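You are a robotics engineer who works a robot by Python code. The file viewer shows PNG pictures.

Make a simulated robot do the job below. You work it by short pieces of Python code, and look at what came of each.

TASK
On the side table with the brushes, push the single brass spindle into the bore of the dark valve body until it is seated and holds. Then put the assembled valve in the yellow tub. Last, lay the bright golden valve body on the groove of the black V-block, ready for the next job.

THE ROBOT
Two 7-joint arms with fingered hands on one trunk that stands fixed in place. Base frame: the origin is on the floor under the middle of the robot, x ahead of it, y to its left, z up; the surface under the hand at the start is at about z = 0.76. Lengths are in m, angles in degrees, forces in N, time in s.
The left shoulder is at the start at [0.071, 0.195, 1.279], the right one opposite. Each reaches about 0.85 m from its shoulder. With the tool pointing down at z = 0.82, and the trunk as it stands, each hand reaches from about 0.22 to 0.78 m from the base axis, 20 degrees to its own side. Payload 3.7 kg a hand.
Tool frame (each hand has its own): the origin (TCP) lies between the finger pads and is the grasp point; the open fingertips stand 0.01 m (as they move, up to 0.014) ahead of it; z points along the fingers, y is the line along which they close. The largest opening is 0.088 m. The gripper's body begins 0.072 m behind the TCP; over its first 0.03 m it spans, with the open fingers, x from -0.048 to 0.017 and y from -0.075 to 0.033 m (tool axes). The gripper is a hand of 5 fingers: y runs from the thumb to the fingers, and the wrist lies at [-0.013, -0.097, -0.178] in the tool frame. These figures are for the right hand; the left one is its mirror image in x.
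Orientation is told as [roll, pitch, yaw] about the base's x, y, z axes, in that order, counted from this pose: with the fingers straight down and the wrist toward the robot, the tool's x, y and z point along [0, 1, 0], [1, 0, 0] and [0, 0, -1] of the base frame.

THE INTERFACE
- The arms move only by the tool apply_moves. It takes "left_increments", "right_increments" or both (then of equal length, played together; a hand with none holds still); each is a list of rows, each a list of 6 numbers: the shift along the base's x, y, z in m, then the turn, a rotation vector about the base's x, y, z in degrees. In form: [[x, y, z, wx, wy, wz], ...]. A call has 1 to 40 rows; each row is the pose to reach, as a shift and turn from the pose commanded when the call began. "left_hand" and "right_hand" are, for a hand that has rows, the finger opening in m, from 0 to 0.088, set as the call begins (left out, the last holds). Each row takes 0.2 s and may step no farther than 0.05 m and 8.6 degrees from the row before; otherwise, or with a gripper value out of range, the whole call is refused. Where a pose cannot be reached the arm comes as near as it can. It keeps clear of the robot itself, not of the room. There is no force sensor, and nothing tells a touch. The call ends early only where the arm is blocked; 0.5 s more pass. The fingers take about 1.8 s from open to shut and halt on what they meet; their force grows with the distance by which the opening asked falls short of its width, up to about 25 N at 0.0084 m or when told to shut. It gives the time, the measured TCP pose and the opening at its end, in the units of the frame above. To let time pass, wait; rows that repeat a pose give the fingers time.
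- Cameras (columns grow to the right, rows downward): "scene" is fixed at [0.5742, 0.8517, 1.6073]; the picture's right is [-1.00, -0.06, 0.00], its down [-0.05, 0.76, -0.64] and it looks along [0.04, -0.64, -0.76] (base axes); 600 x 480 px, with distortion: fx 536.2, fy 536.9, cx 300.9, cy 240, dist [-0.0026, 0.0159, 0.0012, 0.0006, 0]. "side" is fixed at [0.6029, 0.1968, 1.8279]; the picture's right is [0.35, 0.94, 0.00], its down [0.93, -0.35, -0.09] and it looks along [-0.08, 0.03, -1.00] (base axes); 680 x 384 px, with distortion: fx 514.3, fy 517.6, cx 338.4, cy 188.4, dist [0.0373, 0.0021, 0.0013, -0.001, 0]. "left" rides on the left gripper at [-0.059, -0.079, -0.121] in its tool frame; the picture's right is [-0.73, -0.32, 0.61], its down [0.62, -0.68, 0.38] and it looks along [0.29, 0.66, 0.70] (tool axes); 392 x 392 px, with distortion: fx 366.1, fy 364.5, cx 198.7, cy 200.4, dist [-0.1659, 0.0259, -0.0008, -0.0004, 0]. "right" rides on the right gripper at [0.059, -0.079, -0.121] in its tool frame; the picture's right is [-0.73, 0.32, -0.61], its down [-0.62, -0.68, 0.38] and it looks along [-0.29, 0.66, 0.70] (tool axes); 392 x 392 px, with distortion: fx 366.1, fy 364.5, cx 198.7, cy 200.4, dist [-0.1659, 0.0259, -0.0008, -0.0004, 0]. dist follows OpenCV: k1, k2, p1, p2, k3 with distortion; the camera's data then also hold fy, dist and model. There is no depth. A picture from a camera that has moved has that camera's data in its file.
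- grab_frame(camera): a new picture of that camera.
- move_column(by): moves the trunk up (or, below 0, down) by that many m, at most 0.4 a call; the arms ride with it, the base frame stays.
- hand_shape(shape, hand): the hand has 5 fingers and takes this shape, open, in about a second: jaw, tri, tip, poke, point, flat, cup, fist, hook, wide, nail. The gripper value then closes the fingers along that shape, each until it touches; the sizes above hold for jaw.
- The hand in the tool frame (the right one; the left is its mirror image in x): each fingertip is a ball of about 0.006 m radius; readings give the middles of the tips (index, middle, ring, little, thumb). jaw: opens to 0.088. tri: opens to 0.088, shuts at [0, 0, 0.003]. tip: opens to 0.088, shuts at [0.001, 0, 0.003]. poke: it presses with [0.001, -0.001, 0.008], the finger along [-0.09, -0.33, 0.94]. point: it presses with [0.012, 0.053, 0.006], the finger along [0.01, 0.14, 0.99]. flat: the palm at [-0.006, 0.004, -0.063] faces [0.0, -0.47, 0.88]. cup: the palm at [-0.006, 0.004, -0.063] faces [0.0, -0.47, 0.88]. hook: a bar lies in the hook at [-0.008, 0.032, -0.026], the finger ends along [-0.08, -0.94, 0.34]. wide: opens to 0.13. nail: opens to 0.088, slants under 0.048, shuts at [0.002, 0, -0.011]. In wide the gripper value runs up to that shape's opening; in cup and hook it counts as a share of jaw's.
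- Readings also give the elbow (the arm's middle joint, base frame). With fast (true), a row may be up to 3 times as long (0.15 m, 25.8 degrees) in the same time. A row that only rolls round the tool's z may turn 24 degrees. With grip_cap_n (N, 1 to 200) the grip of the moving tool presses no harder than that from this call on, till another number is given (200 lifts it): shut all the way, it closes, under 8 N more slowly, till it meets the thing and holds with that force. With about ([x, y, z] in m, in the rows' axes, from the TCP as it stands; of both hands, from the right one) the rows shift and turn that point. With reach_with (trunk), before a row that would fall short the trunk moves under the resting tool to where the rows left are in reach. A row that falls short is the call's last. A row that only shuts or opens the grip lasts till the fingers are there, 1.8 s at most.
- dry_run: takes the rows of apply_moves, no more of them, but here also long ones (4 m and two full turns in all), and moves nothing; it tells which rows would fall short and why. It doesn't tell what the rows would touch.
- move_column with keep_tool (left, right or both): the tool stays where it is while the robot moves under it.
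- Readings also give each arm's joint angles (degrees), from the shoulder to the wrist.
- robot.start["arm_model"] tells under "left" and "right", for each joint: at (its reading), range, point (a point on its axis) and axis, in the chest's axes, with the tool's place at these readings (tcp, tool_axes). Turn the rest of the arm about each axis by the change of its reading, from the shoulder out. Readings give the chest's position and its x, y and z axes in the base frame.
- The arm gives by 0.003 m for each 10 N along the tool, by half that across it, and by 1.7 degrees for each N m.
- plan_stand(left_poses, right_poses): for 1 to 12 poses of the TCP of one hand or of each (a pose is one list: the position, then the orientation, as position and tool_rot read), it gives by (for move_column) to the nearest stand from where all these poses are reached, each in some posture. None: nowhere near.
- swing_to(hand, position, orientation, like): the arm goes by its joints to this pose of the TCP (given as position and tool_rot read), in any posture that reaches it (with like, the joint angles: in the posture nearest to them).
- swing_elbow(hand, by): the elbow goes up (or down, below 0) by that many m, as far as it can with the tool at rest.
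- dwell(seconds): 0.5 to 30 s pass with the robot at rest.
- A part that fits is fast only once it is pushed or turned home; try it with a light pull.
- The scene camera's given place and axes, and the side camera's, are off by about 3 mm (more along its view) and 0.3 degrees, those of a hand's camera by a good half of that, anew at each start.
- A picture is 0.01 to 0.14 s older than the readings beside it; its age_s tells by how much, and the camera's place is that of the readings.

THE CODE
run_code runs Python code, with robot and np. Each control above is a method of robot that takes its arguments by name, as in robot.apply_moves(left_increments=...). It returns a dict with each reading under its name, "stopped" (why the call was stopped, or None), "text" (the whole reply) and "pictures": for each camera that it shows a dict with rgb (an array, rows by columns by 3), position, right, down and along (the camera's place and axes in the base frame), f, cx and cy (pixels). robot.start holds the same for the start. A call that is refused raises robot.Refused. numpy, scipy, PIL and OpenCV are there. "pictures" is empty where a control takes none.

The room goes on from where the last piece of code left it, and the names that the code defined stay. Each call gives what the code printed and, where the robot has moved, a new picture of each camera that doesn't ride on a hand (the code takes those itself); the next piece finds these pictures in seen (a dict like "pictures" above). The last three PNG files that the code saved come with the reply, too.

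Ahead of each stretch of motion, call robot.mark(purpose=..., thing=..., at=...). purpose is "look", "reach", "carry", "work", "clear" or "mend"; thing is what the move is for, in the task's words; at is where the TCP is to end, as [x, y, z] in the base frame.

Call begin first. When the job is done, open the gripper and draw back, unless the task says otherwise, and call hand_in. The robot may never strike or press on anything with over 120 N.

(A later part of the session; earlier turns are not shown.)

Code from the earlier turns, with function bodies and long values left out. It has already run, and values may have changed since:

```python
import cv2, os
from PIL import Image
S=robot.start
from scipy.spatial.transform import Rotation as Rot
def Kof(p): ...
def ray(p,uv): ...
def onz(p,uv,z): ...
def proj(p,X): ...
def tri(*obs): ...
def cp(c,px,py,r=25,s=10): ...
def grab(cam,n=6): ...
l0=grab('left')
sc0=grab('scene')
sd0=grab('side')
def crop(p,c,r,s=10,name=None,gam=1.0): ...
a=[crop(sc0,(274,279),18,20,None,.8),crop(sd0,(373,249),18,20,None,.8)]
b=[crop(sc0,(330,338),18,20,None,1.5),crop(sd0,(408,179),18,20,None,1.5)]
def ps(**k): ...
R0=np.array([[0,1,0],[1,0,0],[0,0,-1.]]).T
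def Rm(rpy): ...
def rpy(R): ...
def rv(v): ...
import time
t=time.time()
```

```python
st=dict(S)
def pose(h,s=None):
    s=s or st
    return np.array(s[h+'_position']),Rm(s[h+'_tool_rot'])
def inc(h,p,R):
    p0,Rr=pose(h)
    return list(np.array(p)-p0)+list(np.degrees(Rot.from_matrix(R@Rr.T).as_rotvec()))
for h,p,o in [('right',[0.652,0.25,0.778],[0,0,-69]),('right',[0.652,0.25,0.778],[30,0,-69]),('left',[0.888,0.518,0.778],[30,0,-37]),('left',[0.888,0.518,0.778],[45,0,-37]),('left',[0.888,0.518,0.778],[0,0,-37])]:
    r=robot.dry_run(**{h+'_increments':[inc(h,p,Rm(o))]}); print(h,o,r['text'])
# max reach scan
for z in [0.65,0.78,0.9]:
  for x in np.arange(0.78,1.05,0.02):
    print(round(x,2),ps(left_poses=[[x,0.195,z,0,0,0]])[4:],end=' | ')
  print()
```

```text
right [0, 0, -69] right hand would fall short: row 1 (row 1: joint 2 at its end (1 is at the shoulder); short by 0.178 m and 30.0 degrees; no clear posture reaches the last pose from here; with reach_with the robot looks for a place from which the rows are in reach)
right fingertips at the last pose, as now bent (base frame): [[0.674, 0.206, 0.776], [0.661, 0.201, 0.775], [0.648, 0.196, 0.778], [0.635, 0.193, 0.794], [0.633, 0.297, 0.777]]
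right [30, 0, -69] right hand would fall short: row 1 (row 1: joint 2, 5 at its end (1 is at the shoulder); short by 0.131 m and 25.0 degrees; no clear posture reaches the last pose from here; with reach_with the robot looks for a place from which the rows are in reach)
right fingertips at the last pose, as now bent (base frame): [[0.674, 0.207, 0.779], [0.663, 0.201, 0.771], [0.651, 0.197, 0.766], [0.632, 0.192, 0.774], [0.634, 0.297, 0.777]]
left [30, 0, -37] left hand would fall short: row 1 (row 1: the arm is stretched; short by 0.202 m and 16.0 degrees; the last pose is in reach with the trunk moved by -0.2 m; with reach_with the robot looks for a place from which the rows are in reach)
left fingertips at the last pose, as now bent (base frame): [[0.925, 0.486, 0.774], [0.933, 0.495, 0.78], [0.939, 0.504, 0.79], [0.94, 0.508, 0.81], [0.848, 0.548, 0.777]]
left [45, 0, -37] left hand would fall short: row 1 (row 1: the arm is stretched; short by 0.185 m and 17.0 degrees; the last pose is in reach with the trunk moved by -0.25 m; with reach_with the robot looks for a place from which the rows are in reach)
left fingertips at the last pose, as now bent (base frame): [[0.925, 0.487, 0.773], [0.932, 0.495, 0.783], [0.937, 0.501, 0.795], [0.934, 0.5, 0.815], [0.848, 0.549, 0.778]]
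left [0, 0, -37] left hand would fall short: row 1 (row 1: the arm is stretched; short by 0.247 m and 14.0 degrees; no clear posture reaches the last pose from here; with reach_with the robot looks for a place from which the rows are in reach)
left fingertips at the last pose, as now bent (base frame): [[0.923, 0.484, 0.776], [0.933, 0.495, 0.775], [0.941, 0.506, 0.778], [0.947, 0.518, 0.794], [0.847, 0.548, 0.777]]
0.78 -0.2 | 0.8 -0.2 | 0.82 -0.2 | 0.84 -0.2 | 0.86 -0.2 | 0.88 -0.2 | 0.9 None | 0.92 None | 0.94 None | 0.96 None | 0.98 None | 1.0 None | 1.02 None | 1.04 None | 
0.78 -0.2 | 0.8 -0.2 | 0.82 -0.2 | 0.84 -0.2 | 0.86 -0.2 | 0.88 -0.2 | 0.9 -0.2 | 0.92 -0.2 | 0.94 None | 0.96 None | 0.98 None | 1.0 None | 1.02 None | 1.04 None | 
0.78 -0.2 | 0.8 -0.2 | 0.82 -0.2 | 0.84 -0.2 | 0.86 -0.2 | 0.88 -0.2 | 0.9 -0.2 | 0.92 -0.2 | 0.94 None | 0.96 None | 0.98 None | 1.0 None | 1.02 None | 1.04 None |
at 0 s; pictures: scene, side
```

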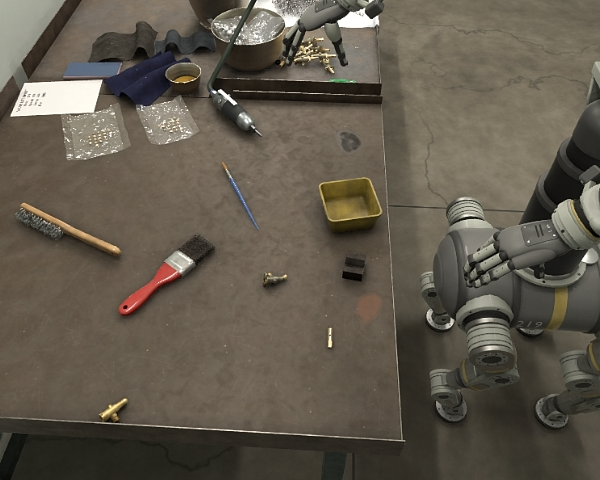

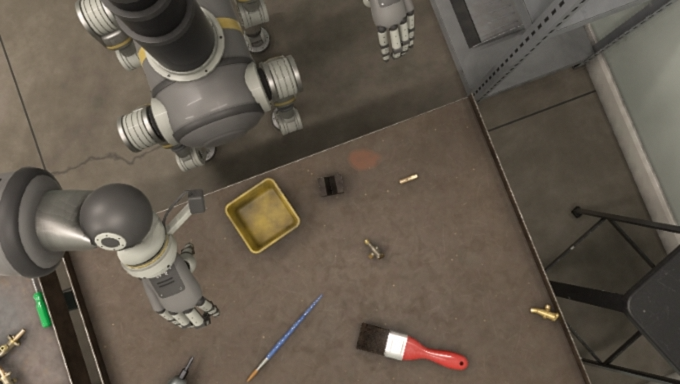

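```python
def upd(r):
    for k,v in r.items():
        if k not in('pictures',): st[k]=v
    return r
def brief(r=None):
    for h in('left','right'):
        print(h,st[h+'_position'],st[h+'_tool_rot'],'w',st[h+'_grip_width'],'q',st[h+'_joint angles'],'elb',st[h+'_elbow'])
    print('t',st['time_s'],'stopped',st['stopped'],'chest',st['chest position'])
def path(h,way,vmax=0.04,wmax=7.5,start=None,ease=True):
    """way: list of (p,R); returns list of absolute poses, smooth pace"""
    p0,Ra=start or pose(h); P=[(np.array(p0),Ra)]+[(np.array(p,float),R) for p,R in way]
    Ls=[max(np.linalg.norm(b[0]-a[0])/vmax,np.degrees(Rot.from_matrix(b[1]@a[1].T).magnitude())/wmax,1e-6) for a,b in zip(P,P[1:])]
    c=np.r_[0,np.cumsum(Ls)]; n=max(1,int(np.ceil(c[-1])))
    if ease and n>2:
        w=np.ones(n+1); w[0]=.5; w[-1]=.5; u=np.cumsum(w)/w.sum()
    else: u=np.arange(1,n+1)/n
    out=[]
    for s in u*c[-1]:
        i=min(np.searchsorted(c,s,side='left')-1,len(Ls)-1); i=max(i,0); f=(s-c[i])/Ls[i]
        a,b=P[i],P[i+1]
        out.append((a[0]+(b[0]-a[0])*f,Rot.from_rotvec(Rot.from_matrix(b[1]@a[1].T).as_rotvec()*f).as_matrix()@a[1]))
    return out
cmd={h:pose(h) for h in('left','right')}
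def rows(h,Ps):
    p0,Ra=cmd[h]
    return [[float(x) for x in list(p-p0)+list(np.degrees(Rot.from_matrix(R@Ra.T).as_rotvec()))] for p,R in Ps]
def go(left=None,right=None,dry=False,**k):
    Ps={h:v for h,v in(('left',left),('right',right)) if v}
    n=max(len(v) for v in Ps.values())
    a={h+'_increments':rows(h,list(v)+[v[-1]]*(n-len(v))) for h,v in Ps.items()}
    if dry:
        r=robot.dry_run(**a); print(r['text']); return r
    r=upd(robot.apply_moves(**a,**k))
    for h,v in Ps.items():
        p,R=pose(h); e=np.linalg.norm(p-v[-1][0])
        cmd[h]=v[-1] if (r['stopped'] is None and e<0.006) else (p,R)
        if r['stopped'] or e>0.003: print('!!',h,'err',e,r['text'][:600])
    return r
def sync():
    for h in cmd: cmd[h]=pose(h)
def P(h,way,**k): return path(h,way,start=cmd[h],**k)
robot.mark(purpose='reach',thing='brass spindle',at=[0.53,0.395,0.85])
r=upd(robot.hand_shape(shape='tip',hand='left')); print(r['text'])
```

```text
time_s: 0.9
left_position: [0.3102, 0.3759, 0.9893]
left_tool_rot: [0.0, 0.0, 0.0]
left_grip_width: 0.0857
left_shape: tip
left_fingertips: [[-0.0013, 0.0473, 0.0022], [0.008, -0.0027, -0.0361], [0.0206, -0.0073, -0.0423], [0.031, -0.0066, -0.0464], [0.0001, -0.0501, 0.0017]]
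left_joint angles: [-28.8, 28.8, 41.9, 142.3, 49.1, -83.1, 1.3]
left_elbow: [-0.0603, 0.3744, 1.0291]
right_position: [0.598, -0.0154, 1.0769]
right_tool_rot: [0.0, 0.1, 0.0]
right_grip_width: 0.0876
right_shape: jaw
right_fingertips: [[0.0044, 0.0484, 0.0021], [-0.0095, 0.0499, 0.0025], [-0.0229, 0.05, -0.0002], [-0.0356, 0.0476, -0.0165], [0.0002, -0.0504, 0.0015]]
right_joint angles: [91.6, 25.8, -91.1, 99.1, -128.5, 78.6, -102.4]
right_elbow: [0.3817, -0.3133, 1.2627]
trunk travel left (down, up): [-0.297, 0.119]
chest position: [0.0515, 0.001, 1.2806]
chest axes: [[0.9975, 0.0, -0.0706], [0.0, 1.0, 0.0], [0.0706, 0.0, 0.9975]]
at 1 s; pictures: scene, side
```

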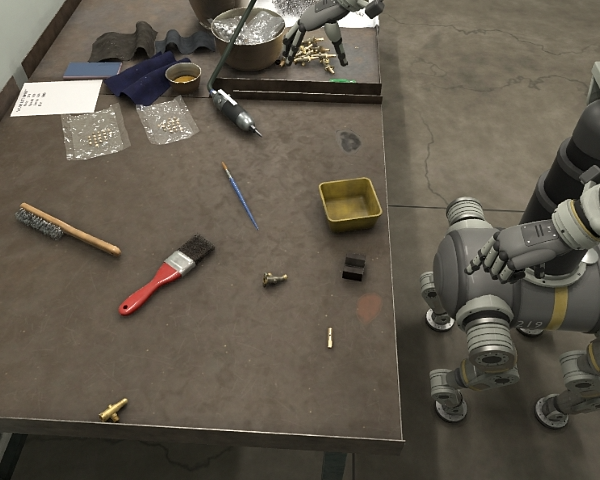

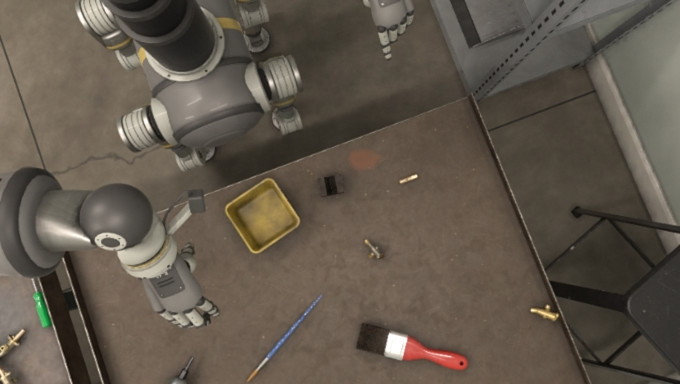

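```python
Ps=P('left',[([0.53,0.395,1.05],Rm([-20,0,0]))],vmax=0.045)
go(left=Ps,dry=True)
go(left=Ps,left_hand=0.024); brief()
r=upd(robot.move_column(by=-0.2)); print(r['text']); sync()
l1=grab('left',4)
Image.fromarray(cv2.resize(l1['rgb'],None,fx=3,fy=3,interpolation=cv2.INTER_CUBIC)).save('h.png')
```

```text
every row is in reach
left fingertips at the last pose, as now bent (base frame): [[0.577, 0.393, 1.049], [0.526, 0.415, 1.081], [0.522, 0.429, 1.083], [0.521, 0.44, 1.084], [0.479, 0.395, 1.049]]
left [0.5297, 0.3959, 1.0492] [-20.2, -0.1, 0.0] w 0.0224 q [19.7, 45.3, 13.3, 100.0, 63.1, -84.1, 8.5] elb [0.1609, 0.434, 1.0659]
right [0.598, -0.0156, 1.077] [0.0, 0.1, 0.0] w 0.0876 q [91.7, 25.9, -91.1, 99.1, -128.5, 78.6, -102.4] elb [0.3854, -0.3125, 1.2653]
t 2.8 stopped None chest [0.0516, 0.001, 1.2802]
time_s: 5.8
left_position: [0.5288, 0.395, 0.8517]
left_tool_rot: [-20.0, 0.0, 0.1]
left_grip_width: 0.026
left_shape: tip
left_fingertips: [[0.0003, 0.0181, 0.0036], [0.0068, -0.0032, -0.0392], [0.0211, -0.0056, -0.0467], [0.0309, -0.0079, -0.052], [0.0, -0.0182, 0.0018]]
left_joint angles: [9.8, 49.3, 45.3, 125.8, 78.0, -78.6, 13.3]
left_elbow: [0.1541, 0.4589, 0.8839]
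right_position: [0.5966, -0.0163, 0.8789]
right_tool_rot: [0.3, -0.1, 0.0]
right_grip_width: 0.0876
right_shape: jaw
right_fingertips: [[0.0044, 0.0484, 0.0021], [-0.0095, 0.0499, 0.0025], [-0.0229, 0.05, -0.0002], [-0.0356, 0.0476, -0.0165], [0.0002, -0.0504, 0.0015]]
right_joint angles: [116.1, 29.6, -82.3, 130.9, -133.0, 102.3, -86.4]
right_elbow: [0.5244, -0.3343, 1.0161]
trunk travel left (down, up): [-0.097, 0.319]
chest position: [0.2099, -0.0007, 1.0821]
chest axes: [[0.7999, 0.0, -0.6002], [0.0, 1.0, 0.0], [0.6002, 0.0, 0.7999]]
at 6 s; pictures: scene, side, h.png
```

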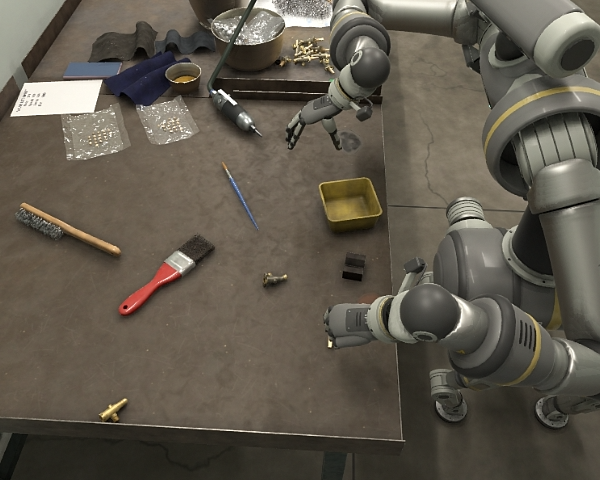

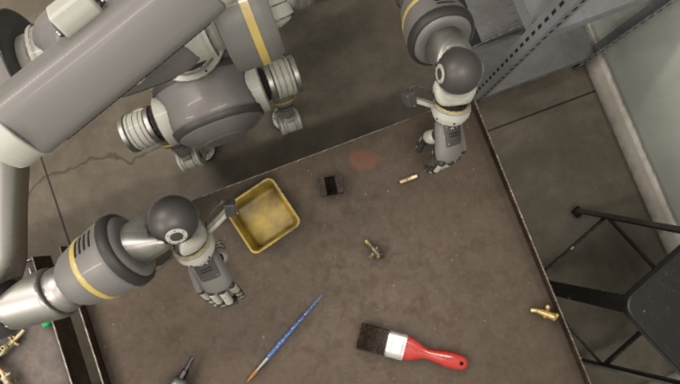

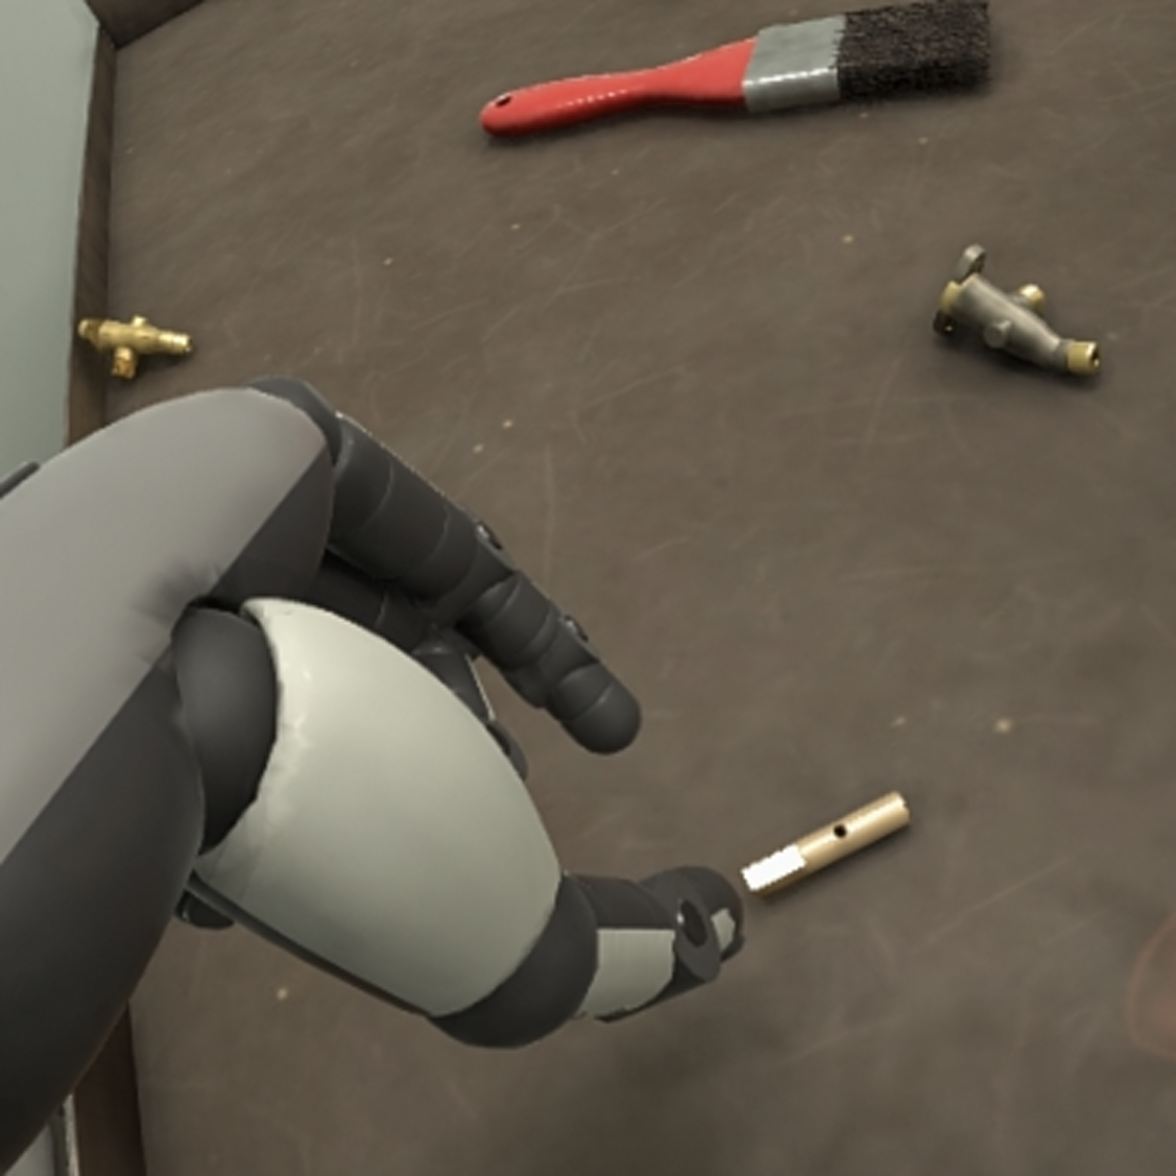

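```python
a=[crop(l1,(338,104),35,14,None,.8),crop(l1,(275,281),35,14,None,1.2)]
Image.fromarray(np.hstack(a)).save('o.png')
from scipy.optimize import least_squares
AM=S['arm_model']
def chest(s=None):
    s=s or st
    return np.array(s['chest position']),np.array(s['chest axes']).T
def fk(h,q,ch=None,full=False):
    m=AM[h]; R=np.eye(3); t=np.zeros(3); pts=[]
    for i in range(7):
        ax=np.array(m['axis'][i]); ax=ax/np.linalg.norm(ax); p=np.array(m['point'][i])
        pts.append(R@p+t)
        Ri=Rot.from_rotvec(ax*np.radians(q[i]-m['at'][i])).as_matrix()
        t=R@(p-Ri@p)+t; R=R@Ri
    c,C=ch or chest()
    p=C@(R@np.array(m['tcp'])+t)+c; Rt=C@R@np.array(m['tool_axes']).T
    if full: return p,Rt,[C@x+c for x in pts]
    return p,Rt
for h in('left','right'):
    p,R,pts=fk(h,st[h+'_joint angles'],full=True); print(p,rpy(R),np.array(pts))
print(chest())
```

```text
[0.529  0.3937 0.8517] [-20.0468  -0.0439   0.1012] [[0.2259 0.1243 1.0701]
 [0.2259 0.1943 1.0701]
 [0.1962 0.27   1.0121]
 [0.1532 0.4605 0.8817]
 [0.2479 0.4804 0.9164]
 [0.4318 0.4663 1.0144]
 [0.465  0.4513 0.9731]]
[ 0.5974 -0.0159  0.8786] [ 0.22   -0.0466 -0.0217] [[ 0.2259 -0.1257  1.0701]
 [ 0.2259 -0.1957  1.0701]
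 [ 0.3112 -0.245   1.0539]
 [ 0.5254 -0.3342  1.0171]
 [ 0.5373 -0.2327  1.0277]
 [ 0.5004 -0.0291  1.0562]
 [ 0.5335 -0.029   1.0123]]
(array([ 0.2099, -0.0007,  1.0821]), array([[ 0.7999,  0.    ,  0.6002],
       [ 0.    ,  1.    ,  0.    ],
       [-0.6002,  0.    ,  0.7999]]))
at 6 s; pictures: o.png
```

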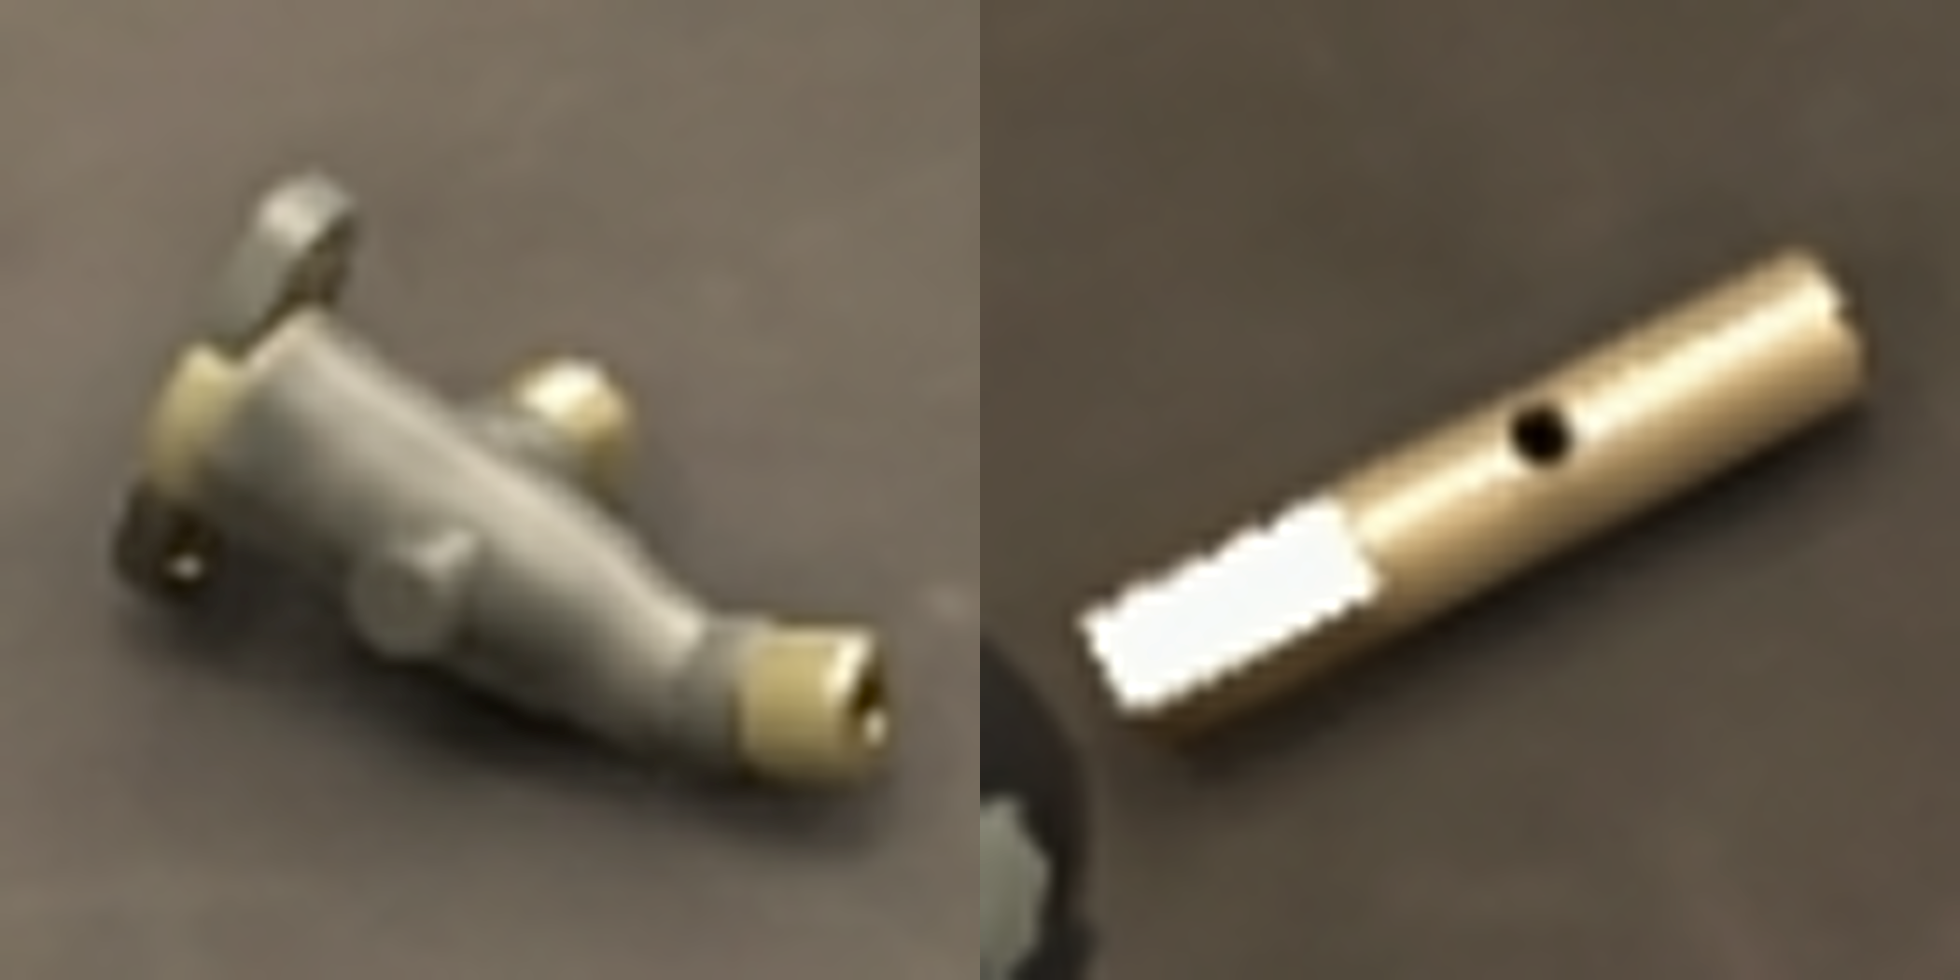

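```python
from scipy import ndimage as ndi
r0=S['pictures']['right']; r1=grab('right',4)
st1=dict(st)
def specks(p,thr=6):
    g=p['rgb'].astype(float).mean(2)
    d=ndi.gaussian_filter(g,0.8)-ndi.median_filter(g,9)
    loc=ndi.gaussian_filter(np.abs(g-ndi.median_filter(g,9)),5)
    m=(d==ndi.maximum_filter(d,7))&(d>thr)&(loc<3.0)
    out=[]
    for y,x in zip(*np.nonzero(m)):
        if min(x,y)<4 or x>g.shape[1]-5 or y>g.shape[0]-5: continue
        w=np.clip(d[y-2:y+3,x-2:x+3]-0.3*d[y,x],0,None); yy,xx=np.mgrid[-2:3,-2:3]
        uv=(x+(w*xx).sum()/w.sum(),y+(w*yy).sum()/w.sum()); X=onz(p,uv,0.769)
        if 0.45<X[0]<1.2 and -0.15<X[1]<0.55: out.append((uv,X,d[y,x]))
    return out
views={'sc':sc0,'sd':sd0,'l0':l0,'l1':l1,'r0':r0,'r1':r1}
SP={k:specks(v) for k,v in views.items()}
print({k:len(v) for k,v in SP.items()})
import matplotlib; matplotlib.use('Agg'); import matplotlib.pyplot as plt
plt.figure(figsize=(16,14))
for (k,v),m in zip(SP.items(),'ox+*sd'):
    X=np.array([a[1] for a in v]); plt.scatter(X[:,0],X[:,1],marker=m,label=k,s=[a[2]*4 for a in v])
plt.legend(); plt.axis('equal'); plt.grid(); plt.tight_layout(); plt.savefig('sp.png',dpi=100); plt.close()
Image.fromarray(cv2.resize(r1['rgb'],None,fx=2,fy=2,interpolation=cv2.INTER_CUBIC)).save('h.png')
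```

```text
{'sc': 43, 'sd': 25, 'l0': 23, 'l1': 56, 'r0': 24, 'r1': 59}
Traceback (most recent call last):
  File "code10", line 20, in <module>
    import matplotlib; matplotlib.use('Agg'); import matplotlib.pyplot as plt
    ^^^^^^^^^^^^^^^^^
ModuleNotFoundError: No module named 'matplotlib'
at 6 s; pictures: none, as the robot has not moved
```

```python
allp=[(k,)+a for k,v in SP.items() for a in v]
XY=np.array([a[2][:2] for a in allp])
from scipy.cluster.hierarchy import fclusterdata
lab=fclusterdata(XY,0.011,criterion='distance',method='complete')
TR=[]
for c in np.unique(lab):
    mem={}
    for a in [allp[i] for i in np.nonzero(lab==c)[0]]:
        if a[0] not in mem or a[3]>mem[a[0]][3]: mem[a[0]]=a
    if len(mem)>=2:
        TR.append(mem); print({k:(np.round(a[2][:2],4).tolist(),int(a[3])) for k,a in mem.items()})
Image.fromarray(cv2.resize(r1['rgb'],None,fx=2,fy=2,interpolation=cv2.INTER_CUBIC)).save('h.png')
```

```text
{'sc': ([1.069, -0.0034], 8), 'r0': ([1.0638, -0.0087], 8)}
{'sc': ([1.0932, -0.0121], 6), 'r0': ([1.088, -0.0174], 7)}
{'r0': ([1.0612, -0.1075], 9), 'r1': ([1.0584, -0.0985], 12)}
{'r0': ([1.0509, -0.12], 12), 'r1': ([1.0474, -0.1186], 12)}
{'sc': ([0.9282, 0.2497], 6), 'r0': ([0.9245, 0.24], 6)}
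{'sc': ([0.9306, 0.1882], 6), 'r0': ([0.927, 0.1802], 8)}
{'sc': ([0.9112, 0.1994], 6), 'sd': ([0.9058, 0.1997], 8), 'r0': ([0.9075, 0.1905], 9)}
{'sd': ([0.8705, 0.183], 6), 'r0': ([0.8722, 0.1746], 6)}
{'r0': ([0.7518, -0.0974], 6), 'r1': ([0.7444, -0.094], 8)}
{'sc': ([0.789, -0.1435], 6), 'r1': ([0.785, -0.1378], 10)}
{'sc': ([0.8919, -0.1139], 6), 'r0': ([0.8877, -0.1172], 10), 'r1': ([0.8951, -0.1139], 9)}
{'sc': ([0.9386, -0.1004], 10), 'r0': ([0.9344, -0.1036], 12)}
{'r0': ([0.9126, -0.1016], 8), 'r1': ([0.9207, -0.1006], 14)}
{'r0': ([0.7032, -0.0153], 9), 'r1': ([0.6969, -0.0145], 15)}
{'sd': ([0.7393, -0.0162], 18), 'r0': ([0.7438, -0.0223], 23)}
{'sd': ([0.7, 0.0808], 6), 'r0': ([0.7041, 0.0728], 14), 'r1': ([0.6981, 0.0712], 18)}
{'sc': ([0.6186, -0.0051], 6), 'r0': ([0.6265, -0.0028], 10), 'r1': ([0.6224, -0.0021], 14)}
{'r0': ([0.658, -0.0539], 7), 'r1': ([0.6529, -0.0522], 11)}
{'r0': ([0.6129, -0.0821], 11), 'r1': ([0.6202, -0.0805], 8)}
{'sc': ([0.4761, 0.461], 12), 'sd': ([0.4707, 0.4618], 10), 'l0': ([0.4682, 0.4572], 15)}
{'sc': ([0.4946, 0.5248], 12), 'sd': ([0.4894, 0.5263], 6), 'l0': ([0.4867, 0.52], 11)}
{'sc': ([0.5804, 0.5047], 17), 'sd': ([0.576, 0.505], 10)}
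{'sc': ([0.5841, 0.4654], 12), 'sd': ([0.5792, 0.4659], 6)}
{'sc': ([0.4593, 0.3505], 7), 'sd': ([0.4535, 0.3515], 7), 'l0': ([0.4522, 0.349], 15)}
{'sc': ([0.5604, 0.3225], 21), 'sd': ([0.5554, 0.323], 13), 'l0': ([0.5514, 0.3215], 25)}
{'sc': ([0.5733, 0.3418], 6), 'l0': ([0.5639, 0.3403], 8), 'l1': ([0.568, 0.3414], 17)}
{'sc': ([0.5509, 0.2772], 14), 'sd': ([0.5453, 0.2776], 12), 'l0': ([0.5421, 0.2769], 21)}
{'sc': ([0.5815, 0.1747], 9), 'sd': ([0.5756, 0.1758], 8), 'l0': ([0.5715, 0.1769], 17)}
{'sc': ([0.647, 0.1754], 8), 'sd': ([0.6412, 0.1754], 10), 'l0': ([0.6368, 0.1765], 10)}
{'sc': ([0.4633, 0.1831], 11), 'sd': ([0.4574, 0.1837], 10)}
{'l0': ([0.7303, 0.2652], 12), 'l1': ([0.7302, 0.2677], 24)}
{'sc': ([0.7426, 0.2647], 10), 'sd': ([0.7375, 0.2653], 14)}
{'sc': ([0.7555, 0.2009], 6), 'sd': ([0.7501, 0.2013], 7)}
{'sc': ([0.8466, 0.3586], 13), 'sd': ([0.8421, 0.3587], 9)}
{'sc': ([0.8323, 0.5218], 9), 'sd': ([0.8283, 0.5224], 6)}
{'l0': ([0.8557, 0.4089], 6), 'l1': ([0.8524, 0.4082], 17)}
{'sc': ([0.8696, 0.4116], 17), 'sd': ([0.8657, 0.4114], 9)}
{'l0': ([0.7239, 0.3925], 16), 'l1': ([0.7237, 0.3924], 27)}
{'sc': ([0.7357, 0.3949], 22), 'sd': ([0.7311, 0.3947], 11)}
{'l0': ([0.719, 0.4039], 8), 'l1': ([0.7195, 0.404], 23)}
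{'sc': ([0.7308, 0.4071], 10), 'sd': ([0.7265, 0.4072], 8)}
{'sc': ([0.6895, 0.4206], 13), 'l1': ([0.6936, 0.4218], 8)}
{'sd': ([0.6848, 0.4206], 8), 'l0': ([0.6787, 0.4177], 10)}
{'sc': ([0.6402, 0.4611], 9), 'sd': ([0.6353, 0.461], 6)}
at 6 s; pictures: h.png
```

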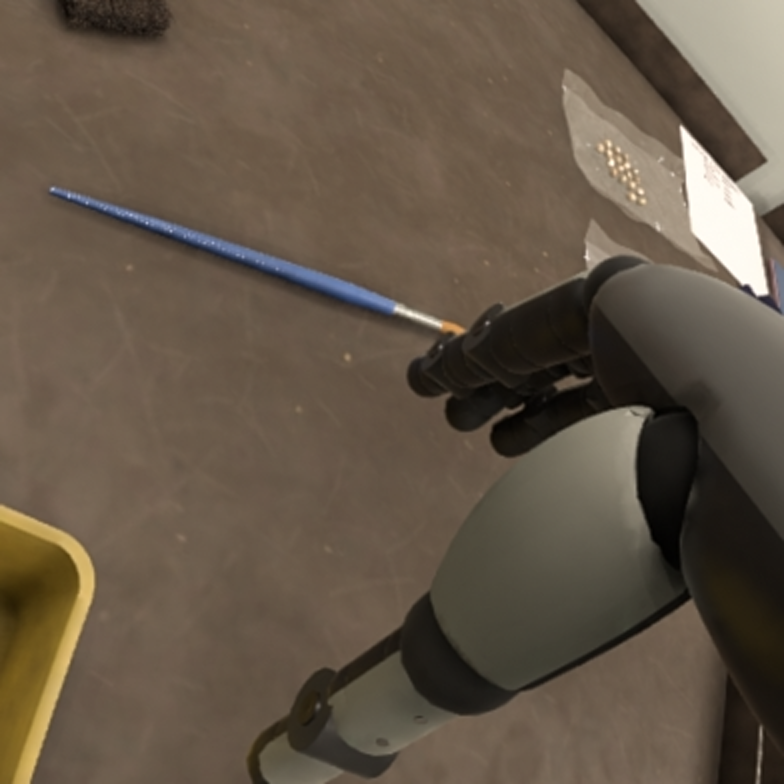

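```python
CAM={'sc':'scene','sd':'side','l':'left','r':'right'}
def camof(k): return 'scene' if k.startswith('sc') else 'side' if k.startswith('sd') else 'left' if k[0]=='l' else 'right'
cal={c:np.zeros(6) for c in('scene','side','left','right')}
def adj(p,d):
    B=np.array([p['right'],p['down'],p['along']]).T
    U,_,Vt=np.linalg.svd(B); B=U@Vt
    q=dict(p); q['position']=np.array(p['position'])+B@d[:3]
    B2=B@Rot.from_rotvec(d[3:]).as_matrix(); q['right'],q['down'],q['along']=B2.T
    return q
ZT=0.765; pic={}
def V(k): 
    p=adj(views[k],cal[camof(k)])
    return adj(p,pic[k]) if k in pic else p
def nrm(p,uv): return cv2.undistortPointsIter(np.array(uv,float).reshape(-1,1,2),Kof(p),np.array(p['dist'],float),None,None,(3,50,1e-9))[:,0]
def match(tol):
    allp=[(k,a[0],onz(V(k),a[0],ZT),a[2]) for k,v in SP.items() for a in v]
    allp=[a for a in allp if a[2][0]<1.0]
    lab=fclusterdata(np.array([a[2][:2] for a in allp]),tol,criterion='distance',method='complete'); T=[]
    for c in np.unique(lab):
        mem={}
        for a in [allp[i] for i in np.nonzero(lab==c)[0]]:
            if a[0] not in mem or a[3]>mem[a[0]][3]: mem[a[0]]=a
        if len(mem)>=2: T.append(mem)
    return T
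extra=[]  # (view, uv, X known in base, sigma px)
def ba(T):
    global ZT
    cs=list(cal); hk=[k for k in views if k[0] in 'lr']
    obs={k:[(i,m[k][1]) for i,m in enumerate(T) if k in m] for k in views}
    N={k:(np.array([o[0] for o in v]),nrm(views[k],[o[1] for o in v])) for k,v in obs.items() if v}
    x0=np.r_[np.concatenate([cal[c] for c in cs]),ZT,np.zeros(6*len(hk)),np.array([np.mean([a[2][:2] for a in m.values()],0) for m in T]).ravel()]
    o1=25+6*len(hk)
    def f(x):
        X=np.c_[x[o1:].reshape(-1,2),np.full(len(T),x[24])]; res=[]; PP={}
        for k in views:
            p=adj(views[k],x[6*cs.index(camof(k)):][:6])
            if k in hk: p=adj(p,x[25+6*hk.index(k):][:6])
            PP[k]=p
        for k,(idx,n) in N.items():
            p=PP[k]; D=X[idx]-p['position']; z=D@p['along']
            e=(np.c_[D@p['right']/z,D@p['down']/z]-n).ravel()*p['f']/0.3
            res.append(np.sign(e)*np.sqrt(4*np.log1p(e**2/4)))
        for k,uv,Xk,sg in extra:
            p=adj(views[k],x[6*cs.index(camof(k)):][:6]); res.append((proj(p,Xk)[0]-uv)/sg)
        for i,c in enumerate(cs):
            sg=np.r_[.003,.003,.005,[np.radians(.3)]*3]*(1 if i<2 else .55); res.append(x[6*i:6*i+6]/sg)
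        res.append(x[25:o1]/np.tile(np.r_[[.0004]*3,[np.radians(.06)]*3],len(hk)))
        return np.concatenate(res)
    s=least_squares(f,x0,x_scale=0.001)
    for i,c in enumerate(cs): cal[c]=s.x[6*i:6*i+6]
    for i,k in enumerate(hk): pic[k]=s.x[25+6*i:][:6]
    ZT=s.x[24]; C=np.linalg.inv(s.jac.T@s.jac)
    print('tracks',len(T),'rms',np.sqrt(np.mean(s.fun**2)).round(2),'ZT',round(ZT,4),'+-',np.sqrt(C[24,24]).round(4))
    return s
ZT=0.763
for tol in(0.012,0.007,0.004,0.003): s=ba(match(tol))
for c in cal: print(c,cal[c][:3]*1000,np.degrees(cal[c][3:]))
print({k:np.r_[v[:3]*1000,np.degrees(v[3:])].round(2) for k,v in pic.items()})
# fingertip overlay
def tips(h,s): 
    p,R=pose(h,s); return np.array(s[h+'_fingertips'])@R.T+p
def circ(img,p,X,rad,c,r,s,col=(255,0,0)):
    uv=proj(p,X)[0]; d=np.linalg.norm(X-p['position']); 
    u=np.cross(X-p['position'],[0,0,1.]);u/=np.linalg.norm(u);v=np.cross(X-p['position'],u);v/=np.linalg.norm(v)
    a=np.linspace(0,2*np.pi,40); Q=proj(p,X+rad*(np.outer(np.cos(a),u)+np.outer(np.sin(a),v)))
    Q=(Q-[int(c[0]-r),int(c[1]-r)]+.5)*s-.5
    cv2.polylines(img,[np.round(Q).astype(np.int32)],True,col,1)
out=[]
for k,h,c in(('l1','left',(215,270)),('r1','right',(240,215))):
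    im=crop(views[k],c,60,8,None,.6).copy()
    for X in tips(h,st1):
        circ(im,views[k],X,.006,c,60,8); circ(im,adj(views[k],cal[h]),X,.006,c,60,8,(0,255,0))
    out.append(im)
Image.fromarray(np.hstack(out)).save('o.png')
```

```text
tracks 41 rms 0.73 ZT 0.7575 +- 0.0016
tracks 38 rms 0.34 ZT 0.7578 +- 0.0016
tracks 38 rms 0.34 ZT 0.7578 +- 0.0016
tracks 38 rms 0.34 ZT 0.7578 +- 0.0016
scene [-1.2324 -0.9732 -3.1131] [-0.202   0.0443  0.0757]
side [-0.3301  2.217  -2.5298] [-0.274  -0.1395 -0.007 ]
left [ 0.7783 -0.0259 -1.1955] [0.0746 0.0595 0.0436]
right [ 0.1641 -0.2444 -2.8343] [-0.1062  0.0311 -0.0051]
{'l0': array([ 0.31, -0.05,  0.  ,  0.  ,  0.05,  0.01]), 'l1': array([-0.27,  0.05, -0.03,  0.01, -0.04, -0.01]), 'r0': array([-0.11,  0.24,  0.08, -0.08, -0.01,  0.  ]), 'r1': array([ 0.12, -0.26, -0.14,  0.06,  0.02, -0.  ])}
at 6 s; pictures: o.png
```

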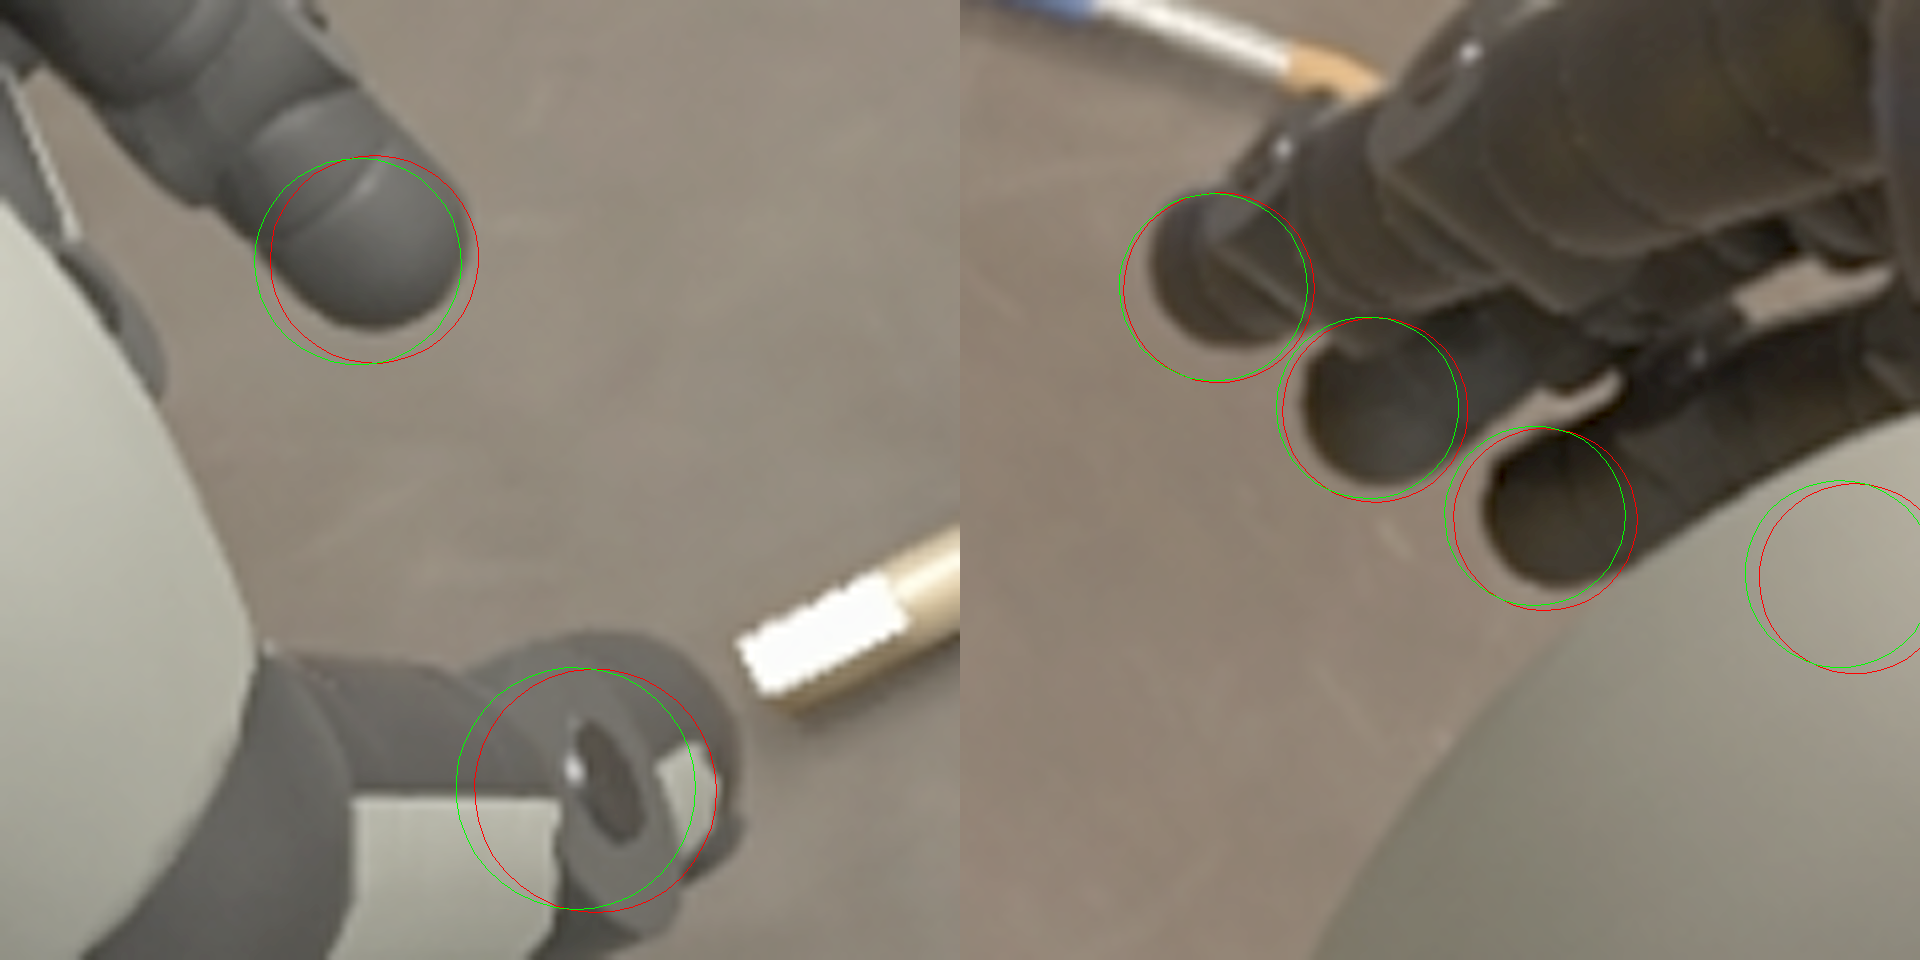

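```python
T1=tips('left',st1);T2=tips('right',st1)
extra=[('l1',np.array(cp((215,270),376,238,60,8)),T1[0],1.5),
('r1',np.array(cp((240,215),272,266,60,8)),T2[0],2),('r1',np.array(cp((240,215),425,403,60,8)),T2[1],1.5),('r1',np.array(cp((240,215),603,510,60,8)),T2[2],1.5)]
s=ba(match(0.003))
for c in cal: print(c,cal[c][:3]*1000,np.degrees(cal[c][3:]))
def c1(px,py): return cp((338,104),px,py,35,14)
def c2(px,py): return cp((275,281),px-980,py,35,14)
def c0a(px,py): return cp((281,56),px,py,25,14)
def c0b(px,py): return cp((252,159),px-700,py,25,14)
def csc(px,py): return cp((274,279),px,py,18,20)
def csd(px,py): return cp((373,249),px-720,py,18,20)
def csc2(px,py): return cp((330,338),px,py-720,18,20)
def csd2(px,py): return cp((408,179),px-720,py-720,18,20)
F={'hole':[('l1',c2(1541,434)),('l0',c0b(1078,320)),('sc',csc2(355,1028)),('sd',csd2(1058,1092))],
'flatc':[('l1',c2(1230,605)),('l0',c0b(948,448)),('sc',csc2(362,1195)),('sd',csd2(1200,1038))],
'nozzle_end':[('l1',c1(868,700)),('l0',c0a(548,415)),('sc',csc(615,305)),('sd',csd(925,190))],
'nozzle_c':[('l1',c1(810,700)),('l0',c0a(515,415)),('sc',csc(585,315)),('sd',csd(950,215))],
'boss':[('l1',c1(400,605)),('l0',c0a(295,430)),('sc',csc(385,420)),('sd',csd(1175,330))],
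'port':[('l1',c1(580,420)),('l0',c0a(405,275)),('sc',csc(270,275)),('sd',csd(1035,515))],
'ear':[('l1',c1(310,240)),('l0',c0a(195,225)),('sc',csc(185,270)),('sd',csd(1185,520))],
'mouth':[('l1',c1(225,420)),('l0',c0a(175,350)),('sc',csc(172,385)),('sd',csd(1235,510))],
}
FX={}
for k,v in F.items():
    FX[k],e=tri(*[(V(a),uv) for a,uv in v]); print(k,FX[k],e)
for uv in[c2(1835,312),c2(1135,680)]: print(onz(V('l1'),uv,ZT+0.0036))
a=onz(V('l1'),c2(1660,315),ZT+.0036);b=onz(V('l1'),c2(1725,445),ZT+.0036); print(a,b)
o,d1=ray(V('l1'),c2(1660,315));o,d2=ray(V('l1'),c2(1725,445)); print('dia',np.linalg.norm(d1-d2)*np.linalg.norm((a+b)/2-o))
o,d1=ray(V('l1'),c1(345,335));o,d2=ray(V('l1'),c1(235,535)); print('dia body',np.linalg.norm(d1-d2)*np.linalg.norm(FX['mouth']-o))
```

```text
tracks 38 rms 0.36 ZT 0.7573 +- 0.0014
scene [-1.275  -0.1611 -3.6796] [-0.2226  0.081   0.0992]
side [-0.1419  2.0079 -2.1637] [-0.2342 -0.1081  0.0239]
left [ 0.0656  1.138  -1.195 ] [0.0665 0.078  0.0762]
right [-1.1026  0.2117 -2.9338] [-0.0859  0.0159  0.0288]
hole [0.5523 0.3652 0.764 ] [0.0003, 0.0003, 0.0004, 0.0004]
flatc [0.5517 0.3816 0.7632] [0.0001, 0.0007, 0.0001, 0.0006]
nozzle_end [0.639  0.2396 0.7653] [0.0004, 0.0002, 0.0007, 0.0008]
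nozzle_c [0.642  0.2414 0.7651] [0.0003, 0.0007, 0.0002, 0.0008]
boss [0.6603 0.2578 0.7686] [0.0001, 0.0002, 0.0002, 0.0003]
port [0.6731 0.2374 0.7637] [0.0009, 0.0001, 0.0003, 0.0006]
ear [0.6786 0.2512 0.7824] [0.0003, 0.0002, 0.0008, 0.0007]
mouth [0.6798 0.2581 0.7715] [0.0007, 0.002, 0.0013, 0.0012]
[0.5522 0.3498 0.7609]
[0.5516 0.3871 0.7609]
[0.5562 0.357  0.7609] [0.5487 0.3575 0.7609]
dia 0.006800345733398644
dia body 0.013950852008782285
at 6 s; pictures: none, as the robot has not moved
```

```python
def ik(h,p,R,q0,ch=None,wq=1e-4,margin=3,qref=None):
    rg=np.array(AM[h]['range']); lo,hi=rg[:,0]+margin,rg[:,1]-margin
    qref=np.array(q0 if qref is None else qref,float)
    def f(q):
        pp,RR=fk(h,q,ch)
        return np.r_[pp-p,Rot.from_matrix(RR@R.T).as_rotvec()*0.2,wq*np.radians(q-qref)]
    s=least_squares(f,np.clip(q0,lo+1e-3,hi-1e-3),bounds=(lo,hi),x_scale=50,max_nfev=60)
    return s.x,np.linalg.norm(s.fun[:6])
pb=np.array([0.655,0.248,0.768])
q0=np.array(st['right_joint angles'])
for yaw in[-67,-55]:
  for roll in[15,25,35,45]:
    for pitch in[0,10]:
        R=Rm([roll,pitch,yaw]); q,e=ik('right',pb,R,q0); pts=fk('right',q,full=True)[2]
        print(yaw,roll,pitch,q.round(0),round(e,4),'elb',pts[3].round(2),'wr',pts[5].round(2),ps(right_poses=[list(pb)+[roll,pitch,yaw]]))
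```

```text
-67 15 0 [ 106.  -20.  -90.   67. -142.  106.  -28.] 0.0455 elb [ 0.51 -0.05  0.96] wr [0.55 0.25 0.94] by: None
-67 15 10 [ 108.  -20.  -90.   64. -134.  101.  -25.] 0.0265 elb [ 0.51 -0.05  0.97] wr [0.57 0.25 0.95] by: None
-67 25 0 [ 102.  -20.  -90.   69. -152.  107.  -23.] 0.0358 elb [ 0.5  -0.05  0.94] wr [0.53 0.25 0.93] by: None
-67 25 10 [ 105.  -20.  -90.   68. -144.  102.  -19.] 0.0178 elb [ 0.51 -0.05  0.96] wr [0.55 0.25 0.94] by: None
-67 35 0 [ 100.  -20.  -92.   71. -161.  107.  -18.] 0.028 elb [ 0.49 -0.05  0.93] wr [0.51 0.25 0.91] by: None
-67 35 10 [ 100.  -20.  -90.   70. -156.  103.  -14.] 0.0115 elb [ 0.5  -0.05  0.93] wr [0.52 0.25 0.92] by: 0.0
-67 45 0 [ 102.  -20.  -99.   73. -161.  105.   -7.] 0.0244 elb [ 0.5  -0.05  0.94] wr [0.49 0.25 0.89] by: None
-67 45 10 [ 100.  -20.  -95.   72. -161.  102.   -5.] 0.008 elb [ 0.49 -0.05  0.93] wr [0.5  0.25 0.9 ] by: 0.0
-55 15 0 [ 105.  -20.  -90.   68. -147.  104.  -38.] 0.0299 elb [ 0.51 -0.05  0.96] wr [0.55 0.25 0.94] by: None
-55 15 10 [ 108.  -20.  -90.   65. -137.   98.  -36.] 0.0138 elb [ 0.51 -0.05  0.97] wr [0.57 0.25 0.95] by: None
-55 25 0 [ 101.  -20.  -90.   70. -157.  104.  -33.] 0.0172 elb [ 0.5  -0.05  0.94] wr [0.53 0.25 0.93] by: None
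-55 25 10 [ 104.  -20.  -90.   68. -146.   99.  -29.] 0.0017 elb [ 0.51 -0.05  0.95] wr [0.54 0.25 0.94] by: 0.0
-55 35 0 [ 101.  -20.  -94.   72. -161.  102.  -24.] 0.0068 elb [ 0.5  -0.05  0.94] wr [0.51 0.25 0.91] by: 0.0
-55 35 10 [  98.  -18.  -88.   73. -161.   99.  -25.] 0.0 elb [ 0.5  -0.07  0.92] wr [0.52 0.24 0.92] by: 0.0
-55 45 0 [ 105.  -20. -103.   74. -161.  100.  -11.] 0.0021 elb [ 0.5  -0.05  0.95] wr [0.49 0.25 0.89] by: 0.0
-55 45 10 [ 102.  -16.  -97.   78. -161.   96.  -10.] 0.0 elb [ 0.51 -0.07  0.94] wr [0.5  0.23 0.9 ] by: 0.0
at 6 s; pictures: scene, side
```

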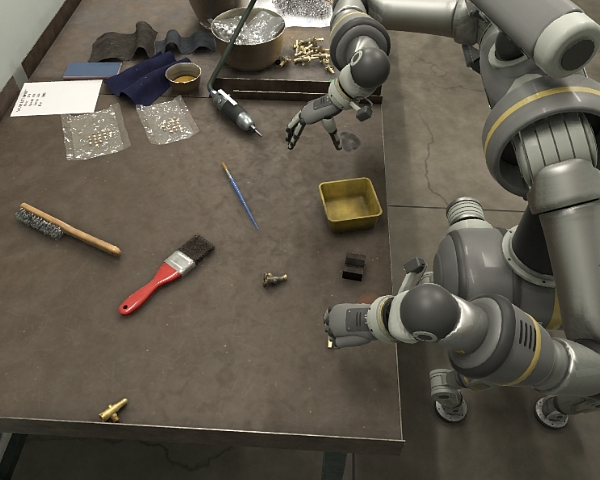

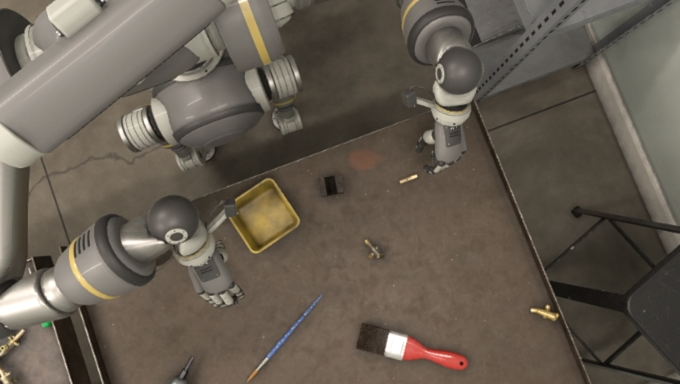

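```python
RB=Rm([33,11,-57])
pb=np.array([0.6545,0.2467,0.7685])
q,e=ik('right',pb,RB,q0,margin=1); print(q.round(1),e)
preR=pb+np.array([-0.015,-0.02,0.045])
PsR=P('right',[([0.62,0.10,0.87],Rm([16,5,-30])),(preR,RB)])
print(len(PsR))
go(right=PsR+path('right',[(pb,RB)],start=(preR,RB),vmax=0.015),dry=True)
RS=Rm([-20,0,0]); pS=np.array([0.5517,0.3825,0.766])
go(left=P('left',[(pS+[0,0,0.02],RS),(pS,RS)],vmax=0.02),dry=True)
```

```text
[  98.6  -18.5  -87.    72.1 -158.3  100.3  -24.4] 3.717750989942968e-07
11
every row is in reach
right fingertips at the last pose, as now bent (base frame): [[0.686, 0.21, 0.758], [0.676, 0.205, 0.749], [0.665, 0.198, 0.744], [0.648, 0.188, 0.751], [0.629, 0.289, 0.775]]
every row is in reach
left fingertips at the last pose, as now bent (base frame): [[0.57, 0.381, 0.762], [0.549, 0.403, 0.8], [0.546, 0.418, 0.801], [0.545, 0.429, 0.803], [0.534, 0.382, 0.763]]
at 6 s; pictures: scene, side
```

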